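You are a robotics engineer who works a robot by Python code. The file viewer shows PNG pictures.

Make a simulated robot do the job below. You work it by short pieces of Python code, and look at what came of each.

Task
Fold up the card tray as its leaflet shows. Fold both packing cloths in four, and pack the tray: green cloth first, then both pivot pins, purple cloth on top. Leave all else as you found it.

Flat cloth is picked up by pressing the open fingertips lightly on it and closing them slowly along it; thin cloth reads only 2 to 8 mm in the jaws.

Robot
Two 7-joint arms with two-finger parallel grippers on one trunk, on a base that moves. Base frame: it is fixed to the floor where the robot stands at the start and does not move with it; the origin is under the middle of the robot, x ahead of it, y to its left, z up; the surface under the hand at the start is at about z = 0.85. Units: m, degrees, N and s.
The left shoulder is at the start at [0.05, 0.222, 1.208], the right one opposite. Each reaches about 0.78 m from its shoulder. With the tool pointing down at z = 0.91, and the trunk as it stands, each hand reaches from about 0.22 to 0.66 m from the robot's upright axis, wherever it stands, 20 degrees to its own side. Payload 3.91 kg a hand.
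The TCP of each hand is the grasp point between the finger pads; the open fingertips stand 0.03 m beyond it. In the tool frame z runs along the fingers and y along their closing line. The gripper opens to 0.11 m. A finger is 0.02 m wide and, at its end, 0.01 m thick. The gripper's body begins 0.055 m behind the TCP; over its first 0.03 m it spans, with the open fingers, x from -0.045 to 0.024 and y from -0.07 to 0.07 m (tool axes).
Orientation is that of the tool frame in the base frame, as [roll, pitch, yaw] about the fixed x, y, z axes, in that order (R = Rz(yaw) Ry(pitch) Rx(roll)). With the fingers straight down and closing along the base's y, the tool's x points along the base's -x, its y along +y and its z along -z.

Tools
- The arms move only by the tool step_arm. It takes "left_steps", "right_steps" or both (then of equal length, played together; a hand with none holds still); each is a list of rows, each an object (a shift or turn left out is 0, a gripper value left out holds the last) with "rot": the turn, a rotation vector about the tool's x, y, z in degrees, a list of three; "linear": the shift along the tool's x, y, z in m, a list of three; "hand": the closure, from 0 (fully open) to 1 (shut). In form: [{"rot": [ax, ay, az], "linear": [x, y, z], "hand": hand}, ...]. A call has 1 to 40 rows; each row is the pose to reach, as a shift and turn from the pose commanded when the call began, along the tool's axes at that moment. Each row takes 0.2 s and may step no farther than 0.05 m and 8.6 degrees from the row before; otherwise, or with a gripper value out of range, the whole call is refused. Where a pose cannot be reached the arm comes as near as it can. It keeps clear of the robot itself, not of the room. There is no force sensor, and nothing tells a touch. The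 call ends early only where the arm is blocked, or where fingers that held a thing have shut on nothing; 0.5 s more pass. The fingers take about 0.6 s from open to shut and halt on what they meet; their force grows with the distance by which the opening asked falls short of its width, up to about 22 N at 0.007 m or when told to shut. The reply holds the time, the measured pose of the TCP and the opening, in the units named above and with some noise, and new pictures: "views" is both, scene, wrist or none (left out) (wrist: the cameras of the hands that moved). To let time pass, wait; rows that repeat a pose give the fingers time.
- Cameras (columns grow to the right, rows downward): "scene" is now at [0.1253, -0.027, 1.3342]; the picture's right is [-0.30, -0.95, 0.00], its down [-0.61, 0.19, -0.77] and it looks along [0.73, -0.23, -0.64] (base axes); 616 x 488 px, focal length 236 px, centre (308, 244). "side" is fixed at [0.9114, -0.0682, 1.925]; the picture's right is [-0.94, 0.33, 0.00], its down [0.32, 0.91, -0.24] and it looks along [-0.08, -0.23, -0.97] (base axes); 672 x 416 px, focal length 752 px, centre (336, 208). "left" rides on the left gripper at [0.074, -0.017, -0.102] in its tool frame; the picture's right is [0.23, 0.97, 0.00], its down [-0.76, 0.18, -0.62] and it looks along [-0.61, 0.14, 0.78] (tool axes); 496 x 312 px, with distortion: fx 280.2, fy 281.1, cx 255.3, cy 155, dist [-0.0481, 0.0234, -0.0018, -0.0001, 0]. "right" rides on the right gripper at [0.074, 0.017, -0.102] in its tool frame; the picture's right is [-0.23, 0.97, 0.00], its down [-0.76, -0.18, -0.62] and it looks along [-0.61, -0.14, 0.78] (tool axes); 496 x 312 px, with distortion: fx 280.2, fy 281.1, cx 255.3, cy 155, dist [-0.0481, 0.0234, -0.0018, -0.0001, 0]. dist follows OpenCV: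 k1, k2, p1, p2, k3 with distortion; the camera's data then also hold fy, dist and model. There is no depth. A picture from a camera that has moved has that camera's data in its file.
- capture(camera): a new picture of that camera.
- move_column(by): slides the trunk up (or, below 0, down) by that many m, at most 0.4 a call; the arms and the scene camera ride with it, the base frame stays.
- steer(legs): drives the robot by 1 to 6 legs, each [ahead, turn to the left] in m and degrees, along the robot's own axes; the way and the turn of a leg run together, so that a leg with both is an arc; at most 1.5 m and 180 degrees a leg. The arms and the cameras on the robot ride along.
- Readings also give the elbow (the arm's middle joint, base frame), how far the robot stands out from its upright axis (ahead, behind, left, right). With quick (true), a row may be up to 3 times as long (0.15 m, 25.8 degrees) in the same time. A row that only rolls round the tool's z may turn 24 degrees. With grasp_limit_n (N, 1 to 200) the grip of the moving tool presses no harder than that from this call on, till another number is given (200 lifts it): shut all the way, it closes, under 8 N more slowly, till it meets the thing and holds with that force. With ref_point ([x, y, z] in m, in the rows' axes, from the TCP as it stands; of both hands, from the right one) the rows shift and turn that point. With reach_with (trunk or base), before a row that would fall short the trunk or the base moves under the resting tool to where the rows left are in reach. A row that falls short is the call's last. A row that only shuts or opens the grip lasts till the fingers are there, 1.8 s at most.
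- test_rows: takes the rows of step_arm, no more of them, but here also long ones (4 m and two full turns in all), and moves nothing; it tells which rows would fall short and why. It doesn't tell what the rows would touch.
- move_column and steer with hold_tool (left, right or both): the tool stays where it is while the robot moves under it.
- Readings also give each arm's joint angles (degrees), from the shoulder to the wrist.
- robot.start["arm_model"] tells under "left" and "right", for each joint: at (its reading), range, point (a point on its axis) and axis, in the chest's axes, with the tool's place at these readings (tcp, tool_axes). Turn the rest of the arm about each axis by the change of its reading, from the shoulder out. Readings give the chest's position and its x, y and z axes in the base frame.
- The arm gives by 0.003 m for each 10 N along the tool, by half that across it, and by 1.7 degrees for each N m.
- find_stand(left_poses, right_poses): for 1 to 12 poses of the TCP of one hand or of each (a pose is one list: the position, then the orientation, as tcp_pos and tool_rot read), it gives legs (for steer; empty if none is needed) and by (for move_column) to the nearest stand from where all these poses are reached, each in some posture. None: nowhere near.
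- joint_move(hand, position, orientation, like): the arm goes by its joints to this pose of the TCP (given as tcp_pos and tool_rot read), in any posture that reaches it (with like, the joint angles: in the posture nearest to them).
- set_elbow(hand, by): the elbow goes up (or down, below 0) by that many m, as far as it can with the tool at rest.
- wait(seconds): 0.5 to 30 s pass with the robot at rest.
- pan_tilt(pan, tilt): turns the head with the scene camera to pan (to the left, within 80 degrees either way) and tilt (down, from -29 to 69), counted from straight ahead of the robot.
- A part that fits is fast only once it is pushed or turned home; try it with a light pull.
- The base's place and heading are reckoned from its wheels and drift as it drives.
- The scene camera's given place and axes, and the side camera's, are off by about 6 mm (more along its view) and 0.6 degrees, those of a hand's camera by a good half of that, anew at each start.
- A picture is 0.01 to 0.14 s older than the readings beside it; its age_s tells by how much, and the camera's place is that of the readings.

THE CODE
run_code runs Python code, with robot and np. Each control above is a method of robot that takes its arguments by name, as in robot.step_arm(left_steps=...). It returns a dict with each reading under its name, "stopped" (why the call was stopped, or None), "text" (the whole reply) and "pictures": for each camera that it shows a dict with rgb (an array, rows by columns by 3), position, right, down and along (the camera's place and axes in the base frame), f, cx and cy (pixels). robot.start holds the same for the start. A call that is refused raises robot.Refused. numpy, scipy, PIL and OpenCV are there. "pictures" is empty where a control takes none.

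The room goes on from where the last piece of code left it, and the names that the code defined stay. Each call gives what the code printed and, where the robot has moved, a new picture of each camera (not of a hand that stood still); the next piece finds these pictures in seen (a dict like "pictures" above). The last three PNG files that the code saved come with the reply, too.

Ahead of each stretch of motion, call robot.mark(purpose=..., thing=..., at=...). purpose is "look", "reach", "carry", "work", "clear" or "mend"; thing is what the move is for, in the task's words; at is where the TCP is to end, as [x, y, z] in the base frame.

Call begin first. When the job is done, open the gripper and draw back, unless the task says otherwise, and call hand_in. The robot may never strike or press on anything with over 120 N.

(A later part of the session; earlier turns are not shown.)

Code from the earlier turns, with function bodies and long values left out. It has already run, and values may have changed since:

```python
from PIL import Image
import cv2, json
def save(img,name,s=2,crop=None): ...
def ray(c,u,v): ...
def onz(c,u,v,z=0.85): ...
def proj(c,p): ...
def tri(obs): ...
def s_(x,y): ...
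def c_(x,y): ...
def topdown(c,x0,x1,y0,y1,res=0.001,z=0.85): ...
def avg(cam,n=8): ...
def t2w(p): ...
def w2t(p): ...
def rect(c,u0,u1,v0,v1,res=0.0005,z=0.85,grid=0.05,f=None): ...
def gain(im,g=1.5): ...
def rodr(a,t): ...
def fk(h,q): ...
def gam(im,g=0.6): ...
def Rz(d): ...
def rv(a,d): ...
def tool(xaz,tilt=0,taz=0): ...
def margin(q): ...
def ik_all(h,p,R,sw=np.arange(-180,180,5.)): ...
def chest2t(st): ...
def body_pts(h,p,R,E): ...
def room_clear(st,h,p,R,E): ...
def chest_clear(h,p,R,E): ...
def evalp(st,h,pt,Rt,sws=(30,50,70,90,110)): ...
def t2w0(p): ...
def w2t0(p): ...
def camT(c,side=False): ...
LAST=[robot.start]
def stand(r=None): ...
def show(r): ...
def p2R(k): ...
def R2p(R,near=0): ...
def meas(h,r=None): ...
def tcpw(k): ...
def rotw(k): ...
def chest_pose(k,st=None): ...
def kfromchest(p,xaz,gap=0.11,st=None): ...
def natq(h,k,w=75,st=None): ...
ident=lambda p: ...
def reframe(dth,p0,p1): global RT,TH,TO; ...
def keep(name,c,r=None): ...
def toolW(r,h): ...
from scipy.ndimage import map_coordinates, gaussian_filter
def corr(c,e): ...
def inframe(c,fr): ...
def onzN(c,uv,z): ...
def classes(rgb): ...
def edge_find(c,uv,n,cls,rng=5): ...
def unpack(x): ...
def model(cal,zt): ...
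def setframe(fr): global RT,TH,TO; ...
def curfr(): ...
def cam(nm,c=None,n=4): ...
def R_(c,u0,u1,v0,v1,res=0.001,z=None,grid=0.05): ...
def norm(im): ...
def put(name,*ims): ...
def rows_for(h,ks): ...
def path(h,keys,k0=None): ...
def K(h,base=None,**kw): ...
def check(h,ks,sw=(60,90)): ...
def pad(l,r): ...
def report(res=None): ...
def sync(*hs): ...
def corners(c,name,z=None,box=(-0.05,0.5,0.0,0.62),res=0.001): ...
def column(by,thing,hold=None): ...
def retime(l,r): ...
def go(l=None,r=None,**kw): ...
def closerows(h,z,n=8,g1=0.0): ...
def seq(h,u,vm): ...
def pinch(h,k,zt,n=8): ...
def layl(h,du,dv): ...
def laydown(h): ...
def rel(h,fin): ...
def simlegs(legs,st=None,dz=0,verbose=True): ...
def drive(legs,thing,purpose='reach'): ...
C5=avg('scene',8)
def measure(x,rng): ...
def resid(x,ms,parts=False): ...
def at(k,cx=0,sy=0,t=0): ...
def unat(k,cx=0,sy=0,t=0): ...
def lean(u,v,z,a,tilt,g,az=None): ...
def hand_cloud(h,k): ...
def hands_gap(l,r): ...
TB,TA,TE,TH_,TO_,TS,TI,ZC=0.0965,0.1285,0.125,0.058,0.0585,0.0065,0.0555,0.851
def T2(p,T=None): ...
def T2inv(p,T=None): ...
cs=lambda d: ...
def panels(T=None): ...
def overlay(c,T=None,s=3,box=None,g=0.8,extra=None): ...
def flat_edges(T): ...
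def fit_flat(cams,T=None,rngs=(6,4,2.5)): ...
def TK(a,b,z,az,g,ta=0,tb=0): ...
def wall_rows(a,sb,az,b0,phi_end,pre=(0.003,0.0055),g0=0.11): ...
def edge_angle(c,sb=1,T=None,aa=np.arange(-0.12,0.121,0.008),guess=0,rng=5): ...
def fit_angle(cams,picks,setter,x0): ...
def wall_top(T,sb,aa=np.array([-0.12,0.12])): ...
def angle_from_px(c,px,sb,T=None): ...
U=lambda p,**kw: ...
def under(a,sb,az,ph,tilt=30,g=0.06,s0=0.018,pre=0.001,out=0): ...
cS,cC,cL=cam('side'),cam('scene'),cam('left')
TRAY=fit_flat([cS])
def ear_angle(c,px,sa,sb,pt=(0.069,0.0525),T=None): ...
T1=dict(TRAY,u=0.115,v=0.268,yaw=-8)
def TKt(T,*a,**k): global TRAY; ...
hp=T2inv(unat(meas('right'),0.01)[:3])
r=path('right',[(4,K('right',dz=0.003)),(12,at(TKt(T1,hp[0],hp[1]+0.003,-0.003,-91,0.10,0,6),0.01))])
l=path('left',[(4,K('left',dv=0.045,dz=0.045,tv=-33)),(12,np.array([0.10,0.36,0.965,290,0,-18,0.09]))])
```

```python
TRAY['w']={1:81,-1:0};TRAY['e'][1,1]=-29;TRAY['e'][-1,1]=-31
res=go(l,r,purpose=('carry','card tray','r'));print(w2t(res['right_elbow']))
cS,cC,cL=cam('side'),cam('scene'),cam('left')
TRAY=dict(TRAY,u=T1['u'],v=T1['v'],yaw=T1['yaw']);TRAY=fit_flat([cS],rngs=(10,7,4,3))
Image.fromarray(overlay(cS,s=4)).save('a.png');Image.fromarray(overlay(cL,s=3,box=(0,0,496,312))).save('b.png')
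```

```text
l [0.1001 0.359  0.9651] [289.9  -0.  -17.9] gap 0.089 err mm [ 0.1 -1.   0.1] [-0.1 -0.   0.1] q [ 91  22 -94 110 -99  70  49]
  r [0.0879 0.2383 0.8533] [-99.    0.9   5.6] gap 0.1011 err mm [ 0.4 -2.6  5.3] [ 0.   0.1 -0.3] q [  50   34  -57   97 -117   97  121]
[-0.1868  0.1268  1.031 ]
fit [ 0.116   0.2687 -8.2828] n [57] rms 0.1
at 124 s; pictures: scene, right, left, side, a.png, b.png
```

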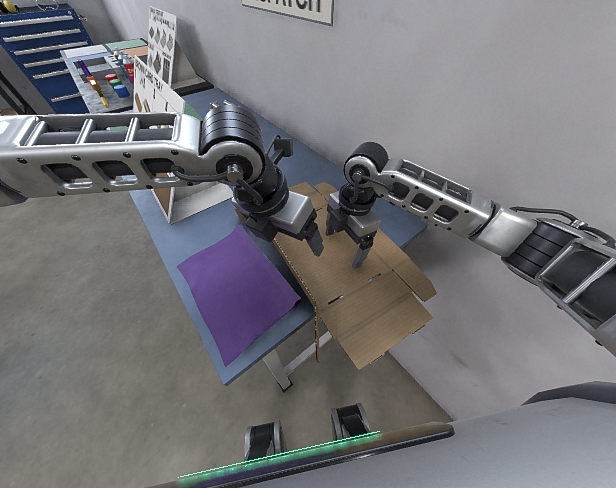

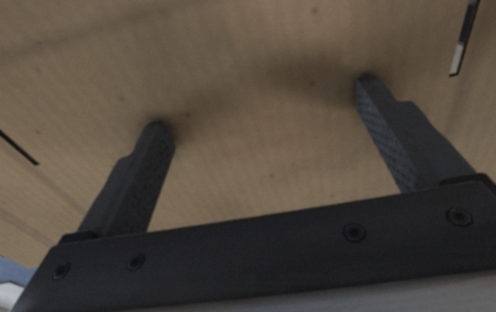

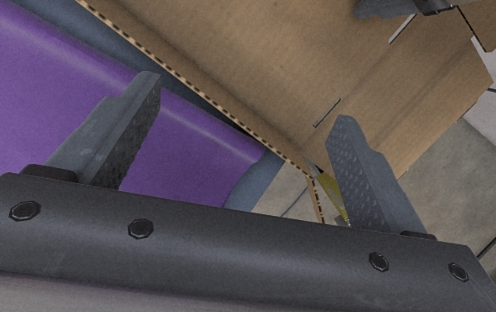

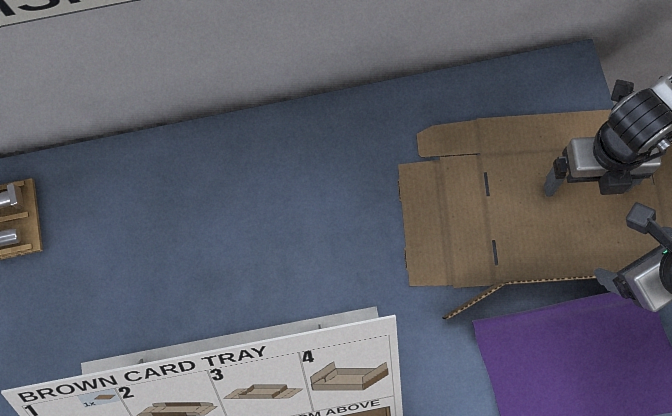

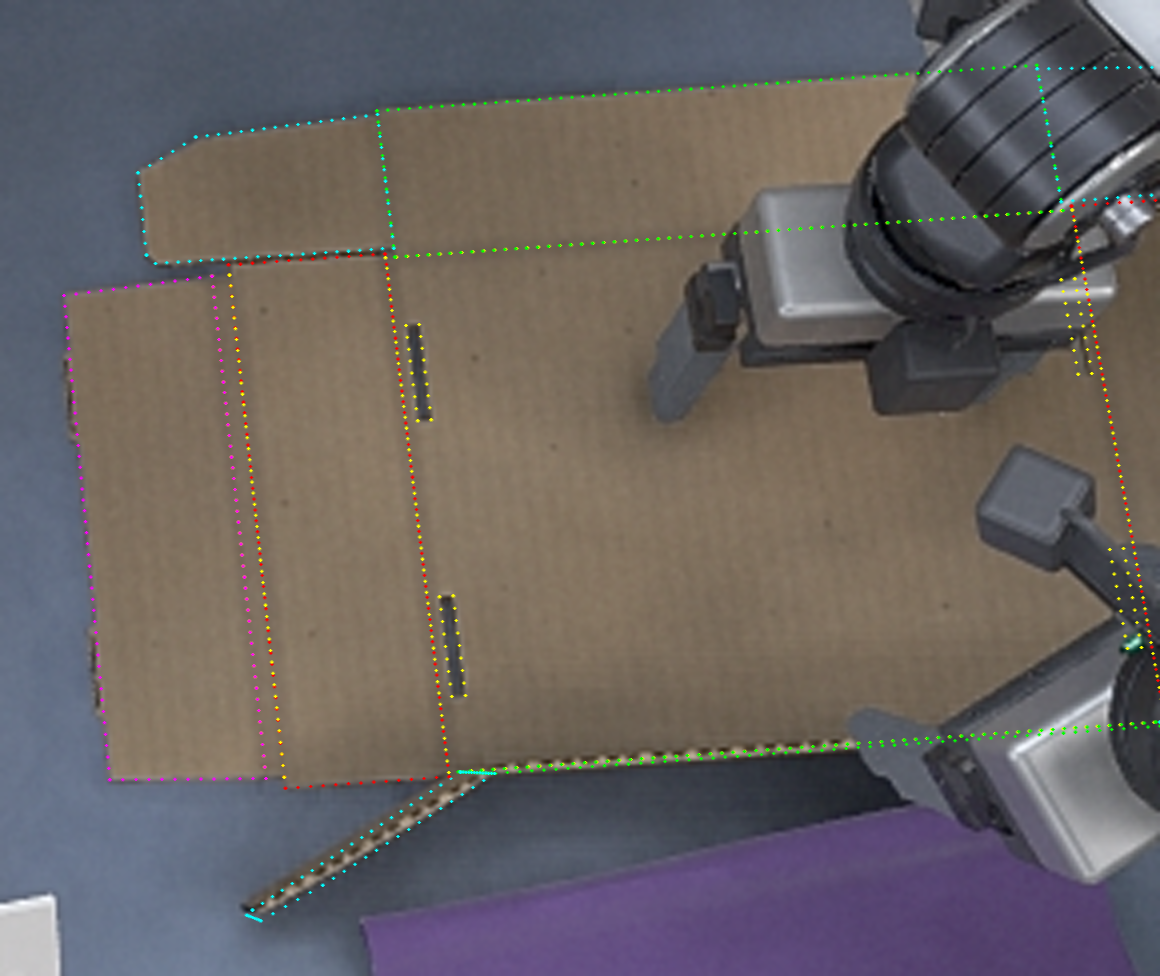

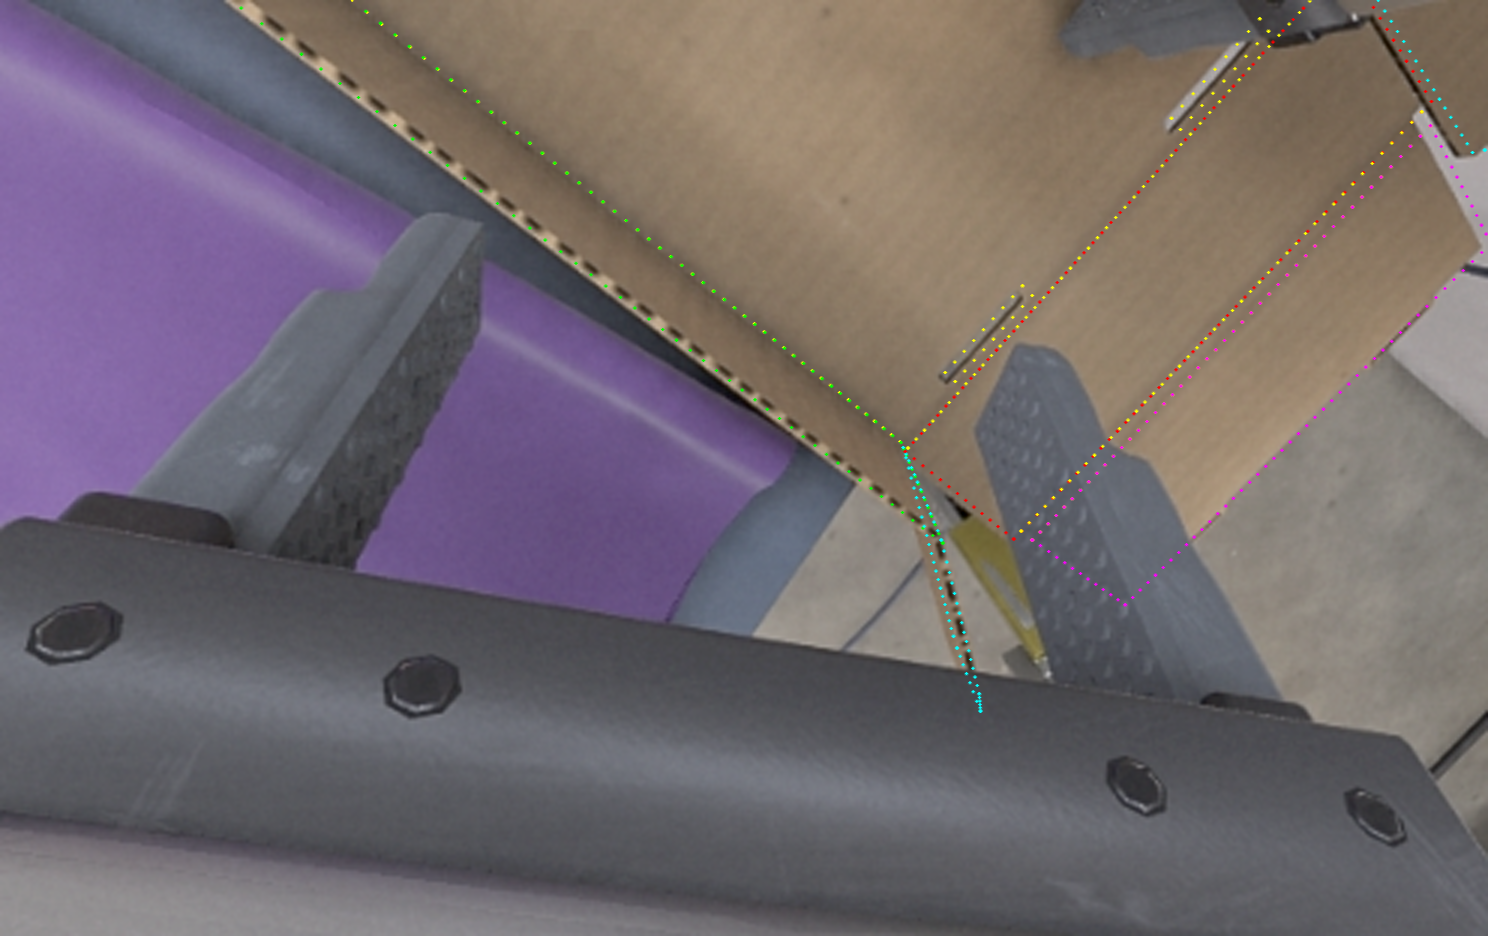

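```python
AR=-0.1115
def UB(p,**kw):
    return under(AR,-1,0,p,tilt=np.interp(p,[0,30,90,130],[18,20,28,35]),g=np.interp(p,[0,30,70],[0.07,0.06,0.035]),s0=np.interp(p,[0,60],[0.015,0.013]),**kw)
s1=at(UB(0,out=0.008),0,1)
r=path('right',[(2,K('right',dz=0.018,dv=-0.004,da=4)),(10,K('right',s1,dz=0.035,da=-8)),(4,s1)])
h1=at(TK(-0.025,0.035,0.010,270,0.10,0,-14),-0.01);h2=at(TK(-0.025,0.035,-0.006,270,0.10,0,-14),-0.01)
l=path('left',[(4,K('left',da=-8)),(6,K('left',h1,dz=0.055,dv=0.012)),(3,h1),(3,h2)])
go(l,r,test=True);print(hands_gap(l,r))
arc=at(np.array([UB(p) for p in[0,4,11,20,31,43,56,70,84,98,111,123,133,141,146,148]]),0,1)
print(check('right',arc),[round(hands_gap(l[-1],x),3) for x in arc])
```

```text
left: stand 0.251 wall 0.250 chest 0.150 jointmargin 29 step 0.022/3.6 n=17
right: stand 0.319 wall 0.032 chest 0.205 jointmargin 38 step 0.015/8.3 n=17
every row is in reach
0.05598971931321666
right: stand 0.426 wall 0.031 chest 0.221 jointmargin 38 step 0.125/91.3 n=16 [np.float64(0.075), np.float64(0.075), np.float64(0.075), np.float64(0.074), np.float64(0.071), np.float64(0.069), np.float64(0.069), np.float64(0.068), np.float64(0.066), np.float64(0.064), np.float64(0.063), np.float64(0.063), np.float64(0.059), np.float64(0.055), np.float64(0.052), np.float64(0.051)]
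at 124 s; pictures: scene, side
```

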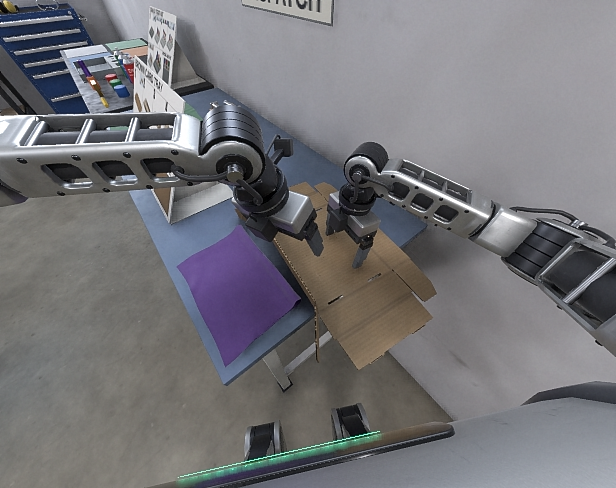

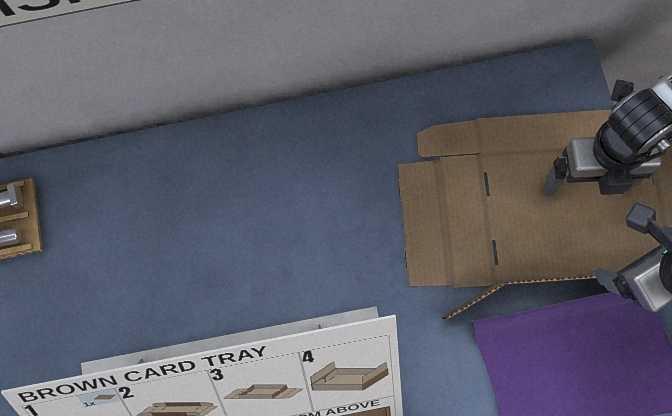

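```python
res=go(l,r,purpose=('reach','card tray back wall','r'));print(w2t(res['right_elbow']))
cS,cR=cam('side'),cam('right');TRAY=fit_flat([cS])
Image.fromarray(overlay(cR,s=3,box=(0,0,496,312))).save('b.png')
```

```text
l [0.0954 0.2965 0.855 ] [261.8  -2.  -14.3] gap 0.0986 err mm [ 0.4 -0.9  8.6] [ 0.1 -0.  -0.4] q [  80    6 -101   87 -103   63   14]
  r [-0.0127  0.1623  0.8467] [-8.3  2.8 17.6] gap 0.0701 err mm [-0.6 -0.2  0.2] [-0.1  0.2 -0.2] q [ 41  60 -52 102 -96  84  13]
[-0.3101  0.0833  1.073 ]
fit [ 0.1155  0.2696 -8.0844] n [58] rms 0.1
at 129 s; pictures: scene, right, left, side, b.png
```

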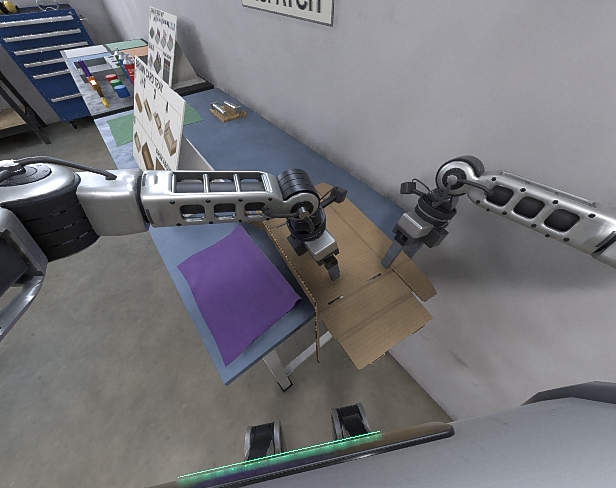

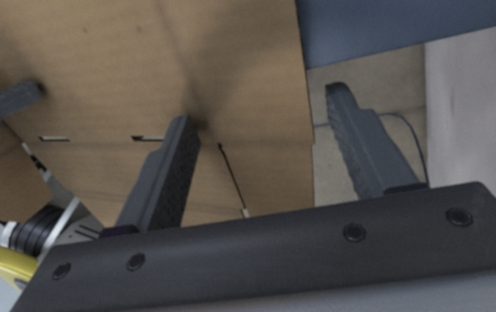

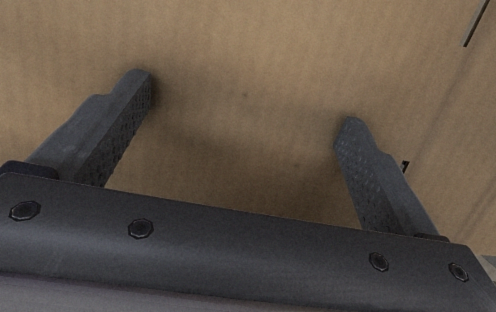

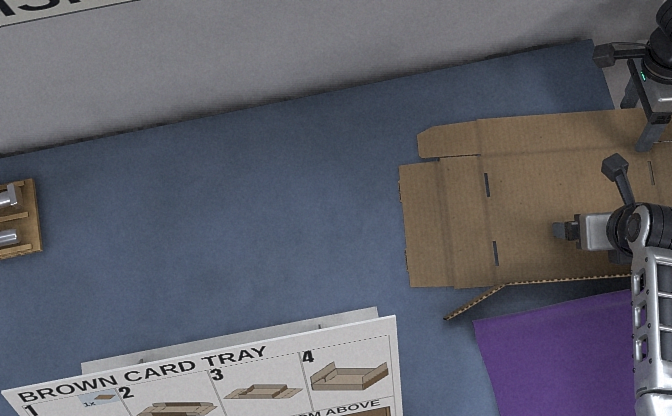

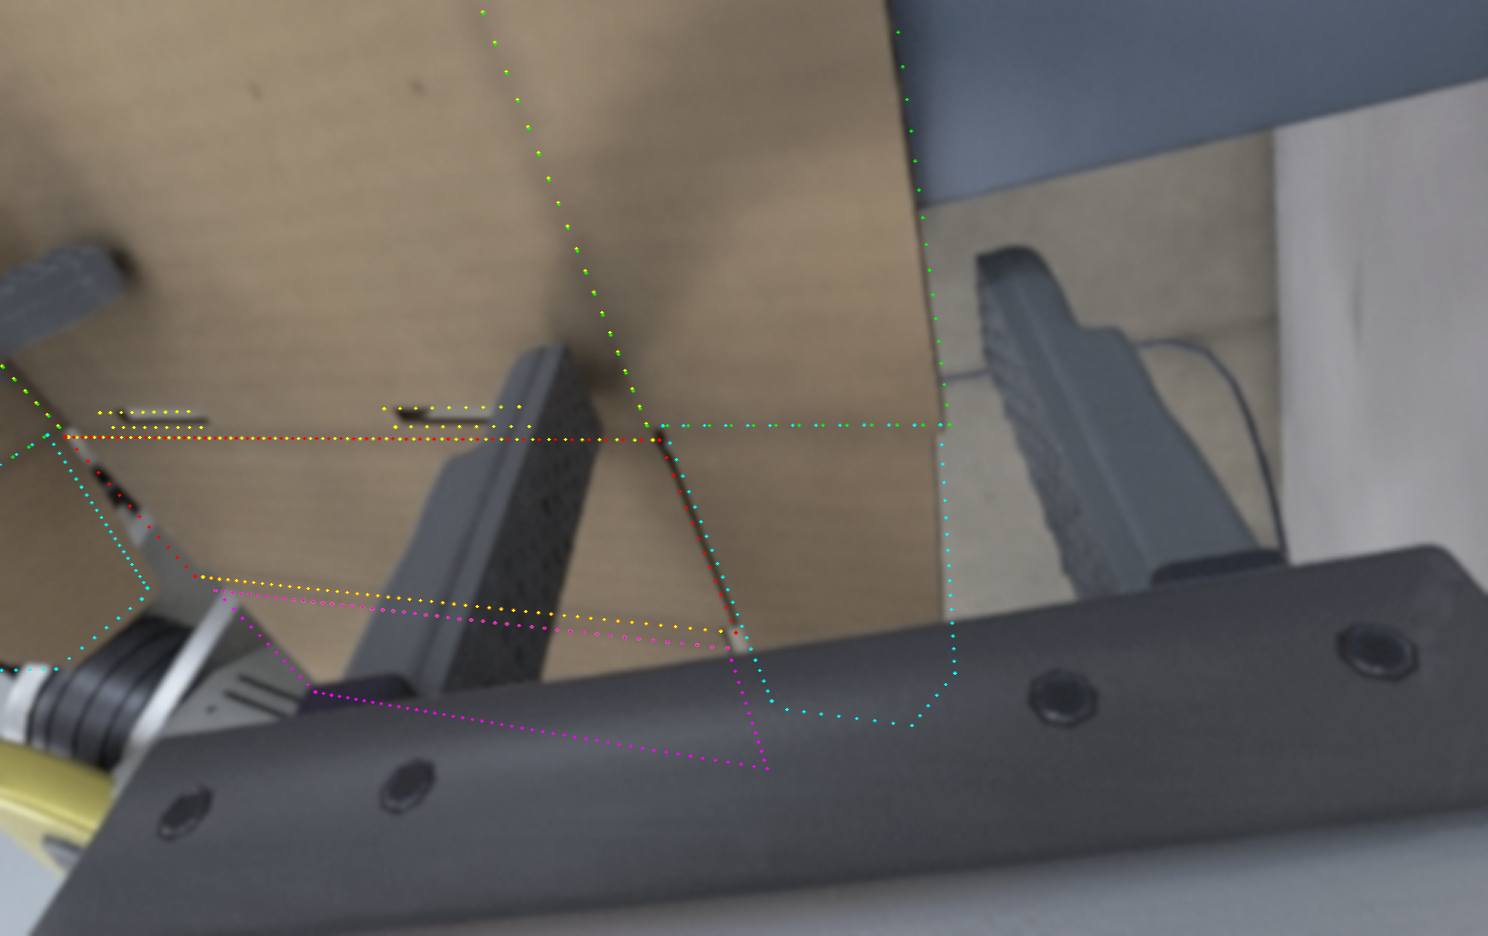

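```python
arc=at(np.array([UB(0,out=0.003)]+[UB(p) for p in[0,4,11,20,31,43,56,70,84,98,111,123,133,141,145,147]]),0,1)
res=go(None,arc,purpose=('work','card tray back wall'));print(w2t(res['right_elbow']))
cS,cR=cam('side'),cam('right');TRAY['w']={1:81,-1:141};TRAY=fit_flat([cS])
Image.fromarray(overlay(cS,s=4)).save('a.png');Image.fromarray(overlay(cR,s=3,box=(0,0,496,312))).save('b.png')
```

```text
l [0.0954 0.2968 0.855 ] [261.6  -2.  -14.2] gap 0.0986 err mm [ 0.5 -0.5  8.6] [-0.1  0.  -0.3] q [  80    6 -102   87 -102   63   14]
  r [-0.0013  0.2365  0.8916] [-8.2  5.4 34.2] gap 0.0352 err mm [ 0.1 -3.2  5.5] [-0.2  0.5 -0.5] q [ 39  58 -48 106 -81  82  16]
[-0.3065  0.0859  1.066 ]
fit [ 0.1153  0.2702 -8.3404] n [21] rms 0.11
at 133 s; pictures: scene, right, side, a.png, b.png
```

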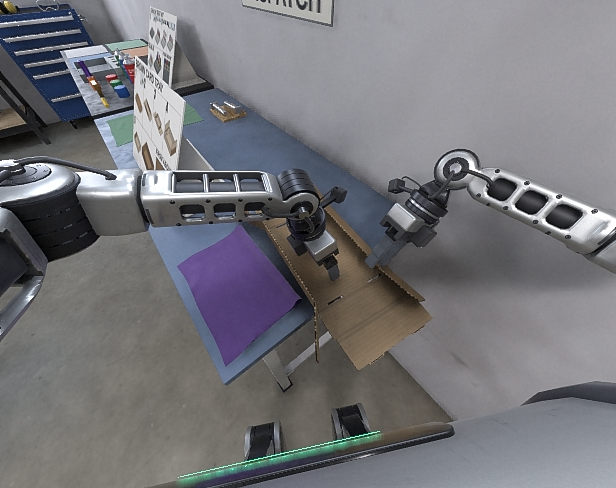

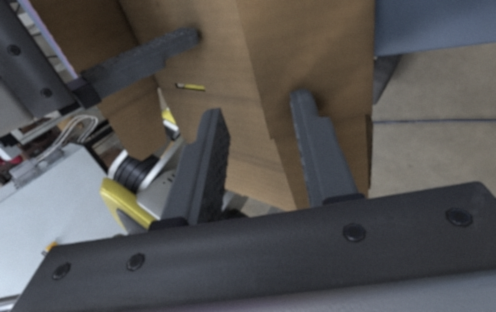

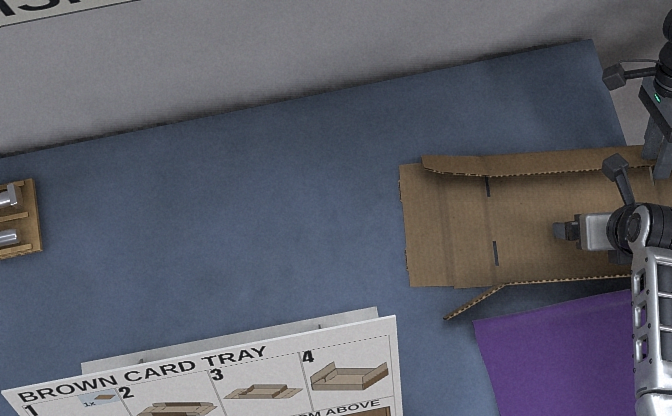

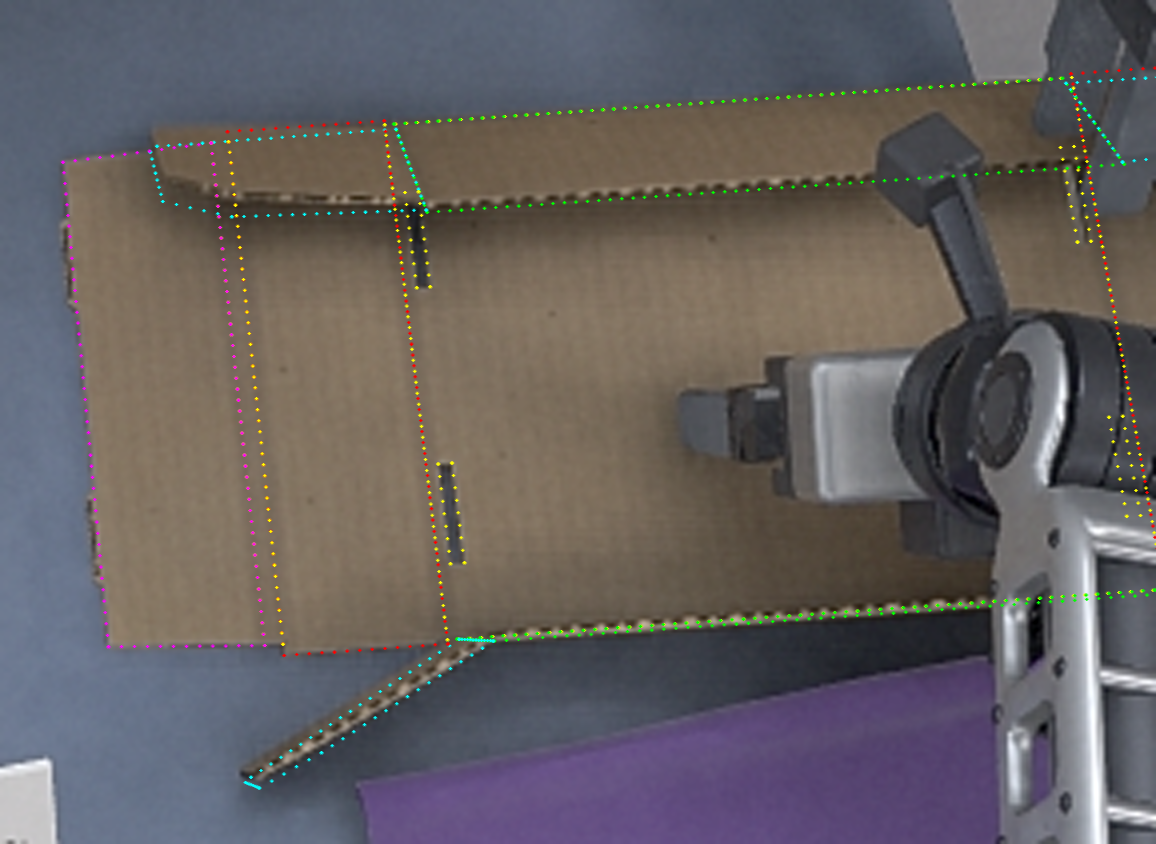

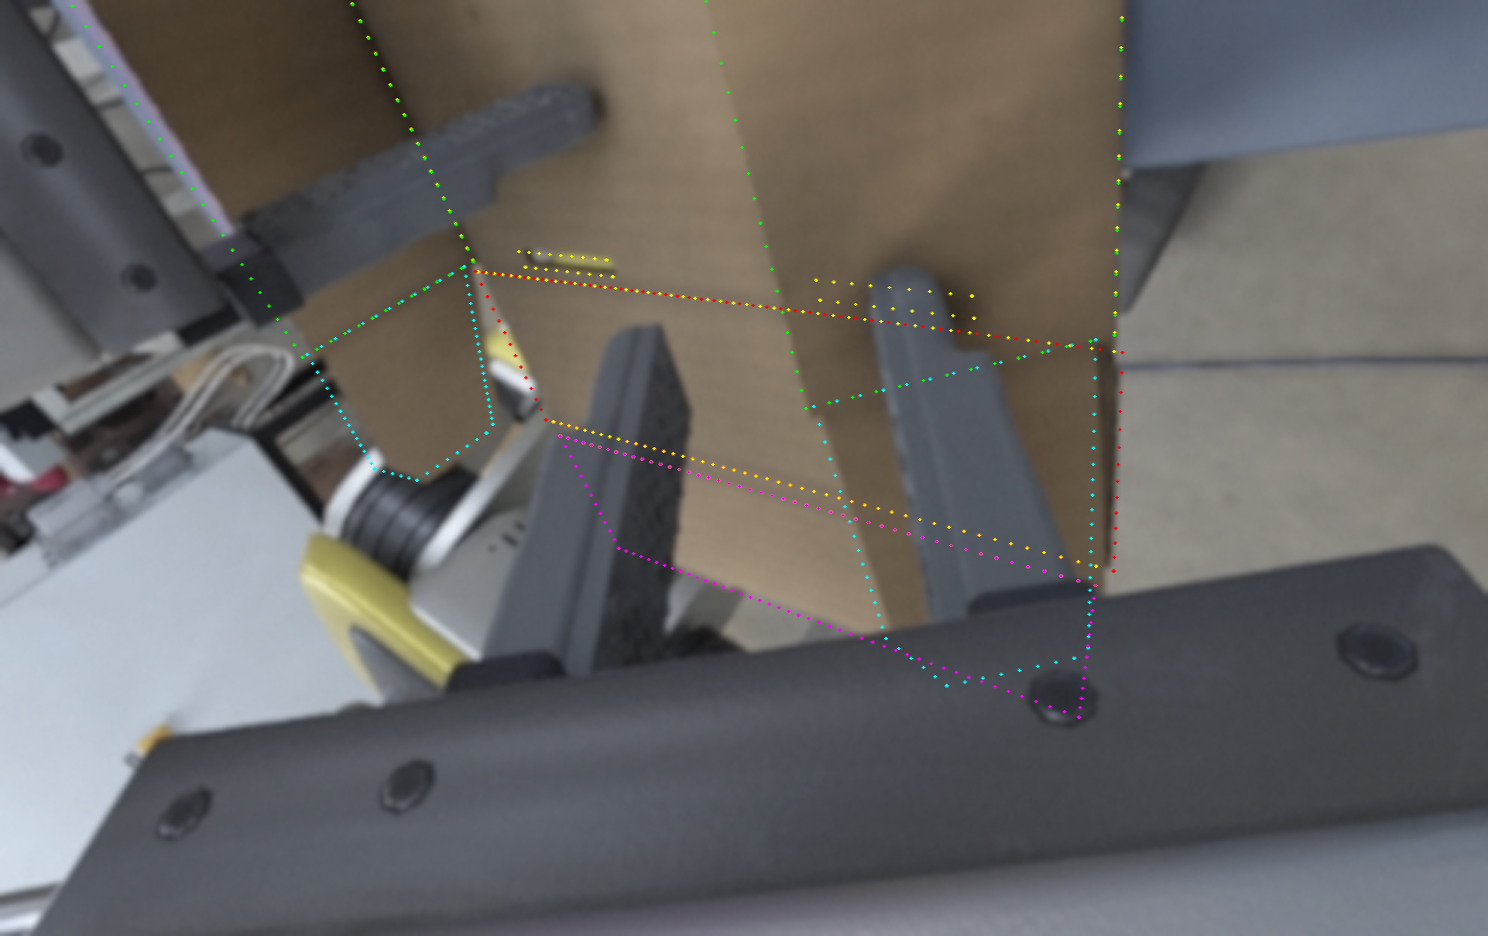

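```python
res=robot.wait(seconds=2.5);LAST[0]=res;report()
cS=cam('side');Image.fromarray(overlay(cS,s=3)).save('c.png')
arc=at(np.array([UB(p) for p in[143,132,117,101,86,73,63,58]]),0,1)
res=go(None,arc,purpose=('clear','card tray back wall'));print(w2t(res['right_elbow']))
cS,cR=cam('side'),cam('right');TRAY['w']={1:81,-1:70};TRAY=fit_flat([cS])
Image.fromarray(overlay(cS,s=4)).save('a.png');Image.fromarray(overlay(cR,s=3,box=(0,0,496,312))).save('b.png')
```

```text
l [0.0954 0.2968 0.855 ] [261.6  -2.  -14.2] gap 0.0986 err mm [ 0.5 -0.5  8.6] [-0.1  0.  -0.3] q [  80    6 -101   87 -102   63   14]
  r [-0.0012  0.2374  0.8906] [-8.3  5.3 34.2] gap 0.0349 err mm [ 0.2 -2.4  4.5] [-0.2  0.4 -0.5] q [ 39  58 -48 106 -81  82  16]
  l [0.0954 0.2968 0.855 ] [261.6  -2.  -14.2] gap 0.0986 err mm [ 0.5 -0.5  8.6] [-0.1  0.  -0.3] q [  80    6 -101   87 -102   63   14]
  r [-0.0104  0.1847  0.896 ] [-8.4  3.4 23.3] gap 0.0422 err mm [-0.4  0.   0.6] [-0.  -0.  -0.1] q [ 43  61 -49 106 -88  88  16]
[-0.3103  0.0791  1.083 ]
fit [ 0.1153  0.27   -8.3227] n [21] rms 0.11
at 138 s; pictures: scene, right, side, c.png, a.png, b.png
```

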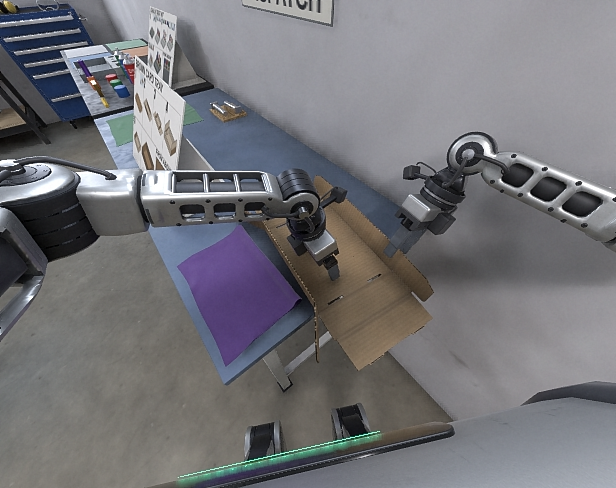

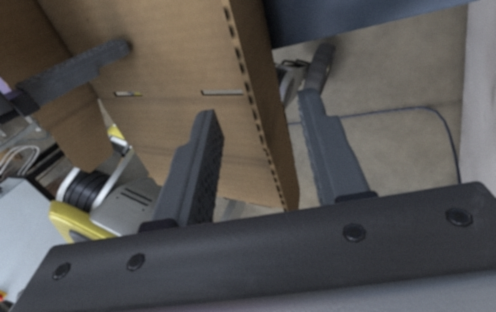

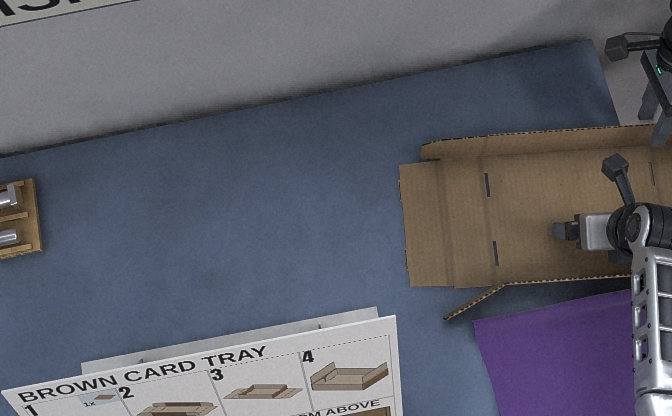

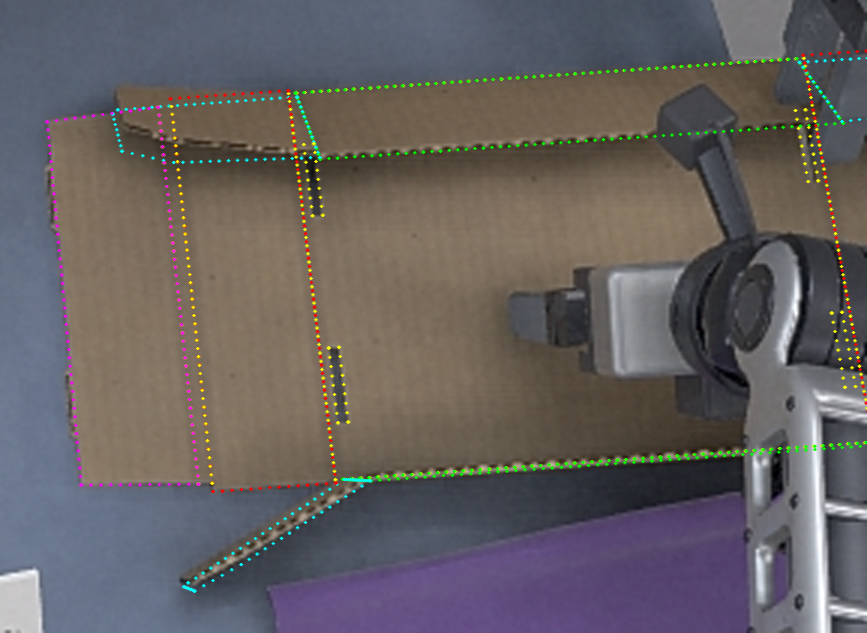

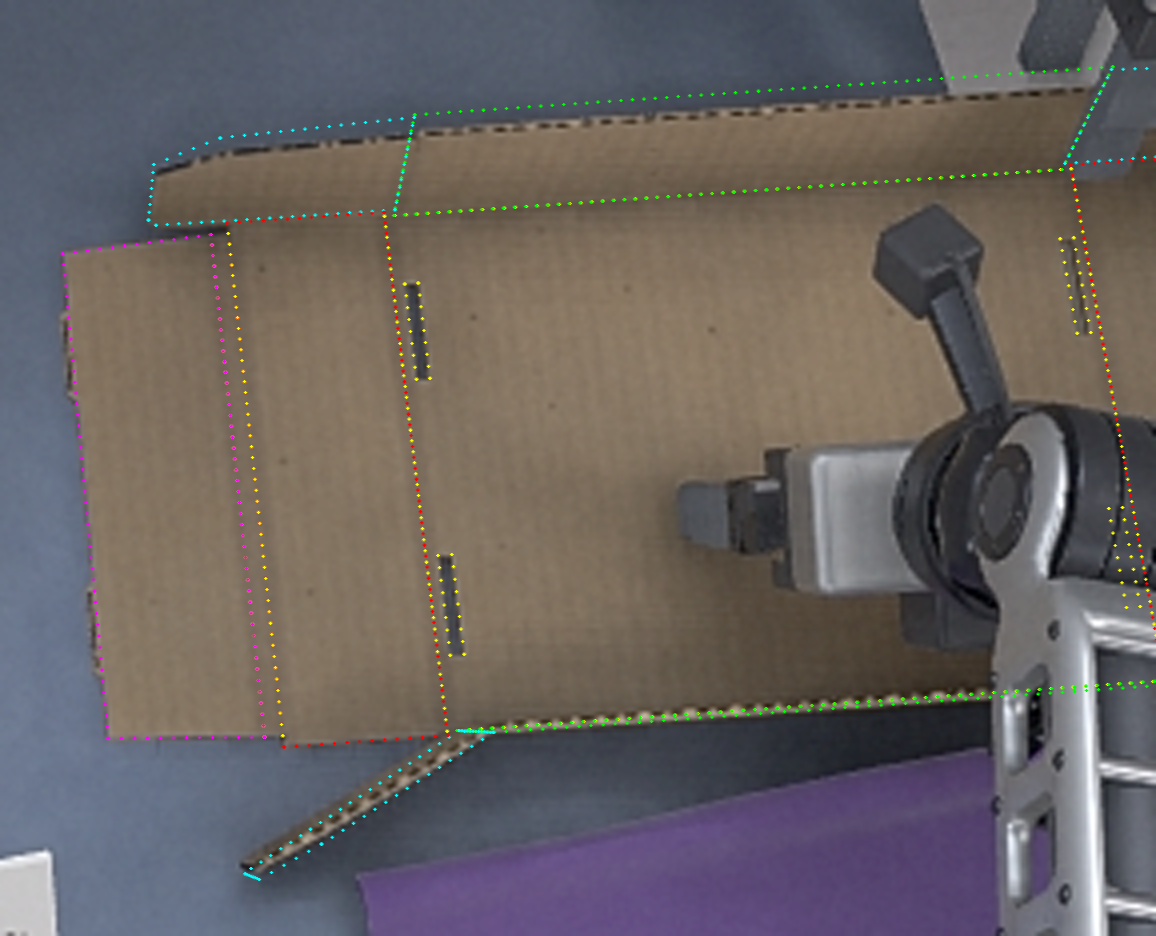

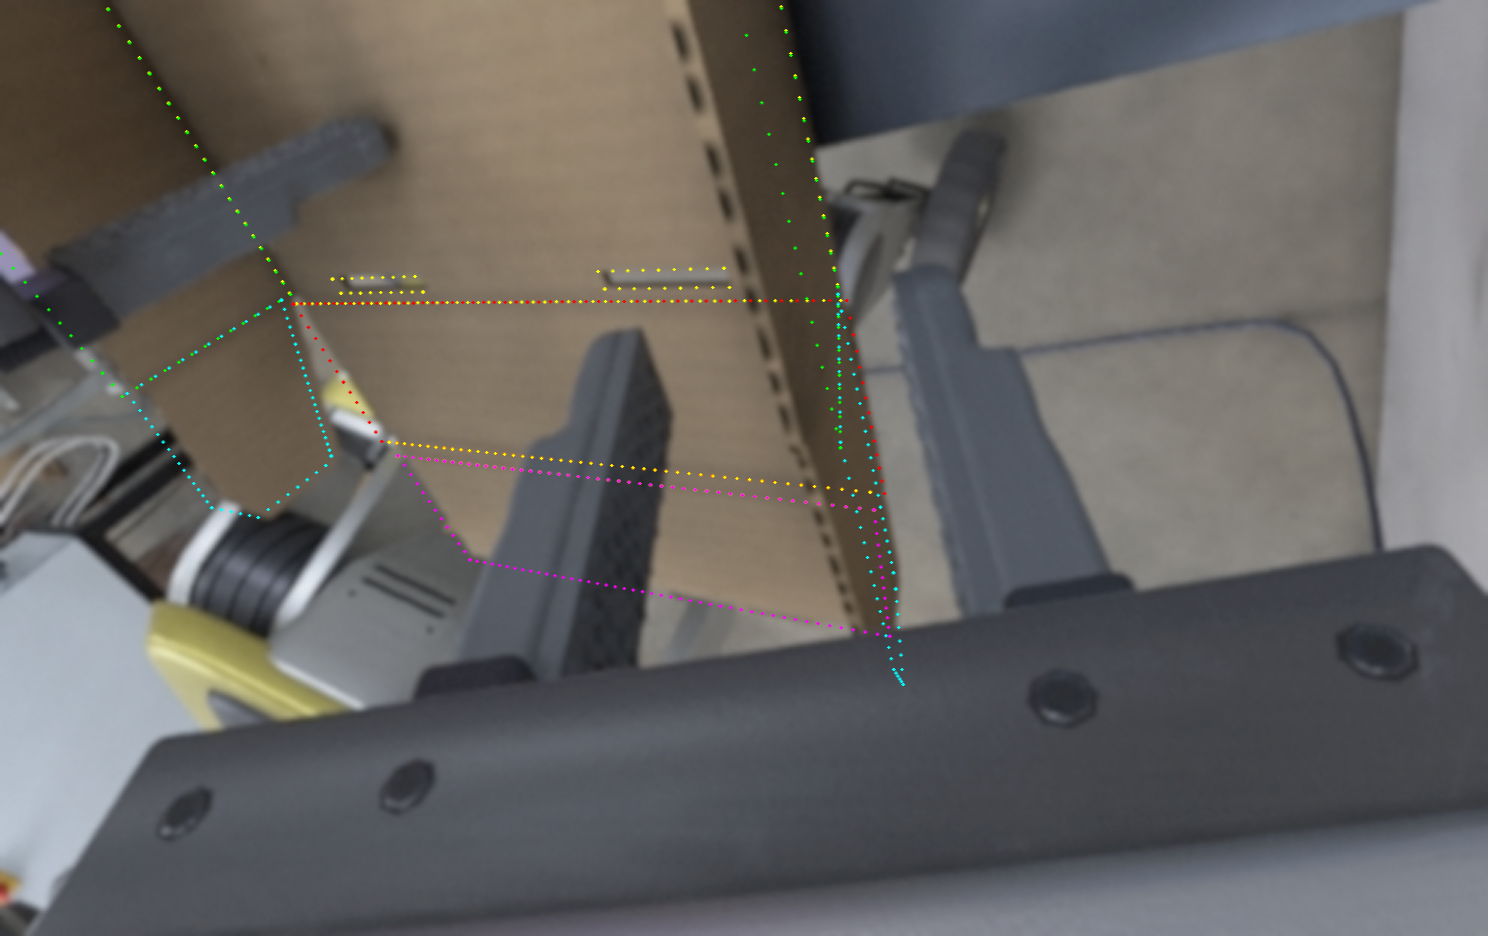

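```python
print(angle_from_px(cR,(228,10),-1),angle_from_px(cS,(560,130.5),-1),angle_from_px(cS,(560,280),1))
TRAY['w']={1:82,-1:78}
REF=cam('scene',C5)
def chroma(im):
    f=im.astype(np.float32)+8;s=f.sum(-1,keepdims=True);return np.concatenate([f/s*3,0.25*np.log(s)],-1)
def register(c,segs,ref=None,span=0.03,aspan=3):
    """shift and turn that bring picture c onto the reference along the given table-plane segments"""
    ref=ref or REF;Q=[];N=[]
    for a,b in segs:
        a,b=np.array(a),np.array(b);L=np.linalg.norm(b-a);n=np.array([-(b-a)[1],(b-a)[0]])/L
        for t in np.linspace(0,1,int(L/0.006)+1): Q.append(a+(b-a)*t);N.append(n)
    Q=np.array(Q);N=np.array(N);t=np.arange(-0.012,0.0121,0.001);G=Q[:,None]+t[None,:,None]*N[:,None];p0=Q.mean(0)
    def samp(cc,ch,G):
        uv=proj(cc,np.c_[G.reshape(-1,2),np.full(G.size//2,0.8503)]).astype(np.float32)
        v=np.stack([map_coordinates(ch[...,k],[uv[:,1],uv[:,0]],order=1,mode='nearest') for k in range(4)],-1).reshape(*G.shape[:2],4)
        v=v-v.mean(1,keepdims=True);return v/(np.sqrt((v**2).sum((1,2),keepdims=True))+0.15)
    A=samp(ref,chroma(cv2.GaussianBlur(ref['rgb'],(0,0),0.6)),G);ch=chroma(cv2.GaussianBlur(c['rgb'],(0,0),0.6))
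    def cost(x):
        R=Rz(x[2])[:2,:2];s=(A*samp(c,ch,(G-p0)@R.T+p0+x[:2]*0.001)).sum((1,2));return -(np.clip(s,0,1)**3).mean()
    from scipy.optimize import minimize
    g=np.arange(-span,span+1e-6,0.006)*1000
    x=min((np.array([a,b,w]) for a in g for b in g for w in np.arange(-aspan,aspan+.1,1.5)),key=cost)
    s=minimize(cost,x,method='Nelder-Mead',options=dict(initial_simplex=x+np.vstack([[0,0,0],np.diag([3,3,.7])]),xatol=0.02,fatol=1e-6))
    print('register',np.round(s.x,2),'score',round(-s.fun,3));return -s.x[2],p0+s.x[:2]*0.001,p0
SEG_NEAR=[((0.009,0.02),(0.009,0.57)),((0.02,0.585),(0.27,0.585)),((0.045,0.569),(0.28,0.560)),((0.034,0.56),(0.043,0.44)),((0.297,0.55),(0.301,0.44)),((0.430,0.35),(0.431,0.48)),((0.44,0.339),(0.80,0.332)),((0.03,0.009),(0.30,0.009))]
register(cam('scene'),SEG_NEAR)
st2=tuple(simlegs([[-0.10,-17]]))
for h,k in[('right',TK(-0.235,0,-0.024,90,0,30,0)),('right',TK(-0.175,0.165,0.03,90,0,15,0)),('right',TK(-0.19,-0.125,0.03,90,0,15,0)),('right',TK(-0.07,-0.05,0.03,90,0,15,0)),('right',TK(-0.16,0,0.09,90,0.04,30,0)),('right',TK(-0.125,0,0.01,90,0,0,0)),('left',TK(0.07,0.03,0.0,270,0.08,0,-16))]:
    R=p2R(k);print(h,np.round(k,3),evalp(st2,h,np.array(k[:3])-0.03*R[:,2],R,(45,70,95)))
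```

```text
[np.float64(77.25)] [np.float64(79.0)] [np.float64(82.0)]
register [-0.3   0.01 -0.09] score 0.136
 -> [ -0.309   0.638 -45.571   1.189]
stand 0.255 wall 0.045 leg 0.313 top 0.241
right [-0.117  0.304  0.826 81.677 29.684 -4.342  0.   ] xy(0.36,-0.11) q4=127 q7=-28 ch120 | 45:m 11 s 548 w 248 | 70:m 15 s 548 w 170 | 95:m 15 s 548 w 125
right [-0.034  0.459  0.88  81.677 14.842 -2.171  0.   ] xy(0.31,0.07) q4=113 q7=-14 ch107 | 45:m  8 s 414 w 257 | 70:m 23 s 414 w 204 | 95:m 29 s 414 w 193
right [-0.091  0.174  0.88  81.677 14.842 -2.171  0.   ] xy(0.48,-0.17) q4=101 q7=-69 ch239 | 45:m 16 s 525 w 153 | 70:m 33 s 525 w 141 | 95:m 42 s 525 w 117
right [ 0.039  0.231  0.88  81.677 14.842 -2.171  0.   ] xy(0.53,-0.04) q4=80 q7=-64 ch213 | 45:m 22 s 386 w 209 | 70:m 35 s 386 w 167 | 95:m 43 s 386 w 152
right [-0.043  0.293  0.94  81.677 29.684 -4.342  0.04 ] xy(0.42,-0.06) q4=122 q7=-35 ch169 | 45:m 19 s 464 w 199 | 70:m 21 s 464 w 140 | 95:m 21 s 464 w 119
right [-0.008  0.288  0.86  81.677  0.     0.     0.   ] xy(0.46,-0.03) q4=82 q7=-58 ch204 | 45:m  8 s 386 w 224 | 70:m 22 s 386 w 180 | 95:m 38 s 386 w 164
left [  0.189   0.29    0.85  261.677  -2.316 -15.831   0.08 ] xy(0.59,0.12) q4=58 q7=-16 ch213 | 45:m 31 s 187 w 247 | 70:m 42 s 187 w 247 | 95:m 45 s 187 w 247
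at 138 s; pictures: none, as the robot has not moved
```

```python
l=path('left',[(3,K('left',dz=0.045,dv=0.006)),(4,K('left',z=0.935,du=0.05,dv=0.012,g=0.07))])
r=path('right',[(3,K('right',dz=0.035,dv=-0.010,tv=18)),(4,K('right',z=0.94,du=0.01,dv=-0.012,da=35,tv=5,tu=8,g=0.02))])
res=go(l,r,purpose=('clear','card tray'))
r=drive([[-0.10,-17]],"card tray near end")
r=robot.pan_tilt(pan=-3,tilt=50);LAST[0]=r
C6=avg('scene',6);reframe(*register(cam('scene',C6),SEG_NEAR));sync();print(stand());register(cam('scene',C6),SEG_NEAR,span=0.006,aspan=1.5)
cS,cC=cam('side'),cam('scene',C6);fit_flat([cC]);TRAY=fit_flat([cS])
Image.fromarray(overlay(cS,s=4)).save('a.png');Image.fromarray(overlay(cC,s=6)).save('b.png')
```

```text
l [0.1446 0.3093 0.9346] [261.8  -1.9 -14.2] gap 0.0698 err mm [-0.3 -0.1 -0.4] [ 0.1  0.1 -0.3] q [ 89  13 -96  88 -93  70   6]
  r [-0.0003  0.1725  0.9397] [26.5  7.9  4.9] gap 0.0202 err mm [-0.3 -0.1 -0.3] [-0.2 -0.1 -0.1] q [  51   62  -50  119 -101   93   -6]
stand 0.211 wall 0.037 leg 0.312 top 0.241
None [ -0.308   0.636 -45.871   1.188]
register [-3.68 -2.68 -0.46] score 0.138
(np.float64(-0.3068114276246485), np.float64(0.6349150365742041), np.float64(-45.40747075460617), np.float64(1.188))
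register [0. 0. 0.] score 0.138
fit [ 0.1168  0.2697 -8.2983] n [10] rms 0.07
fit [ 0.1153  0.2706 -8.3249] n [21] rms 0.1
at 144 s; pictures: scene, right, left, side, a.png, b.png
```

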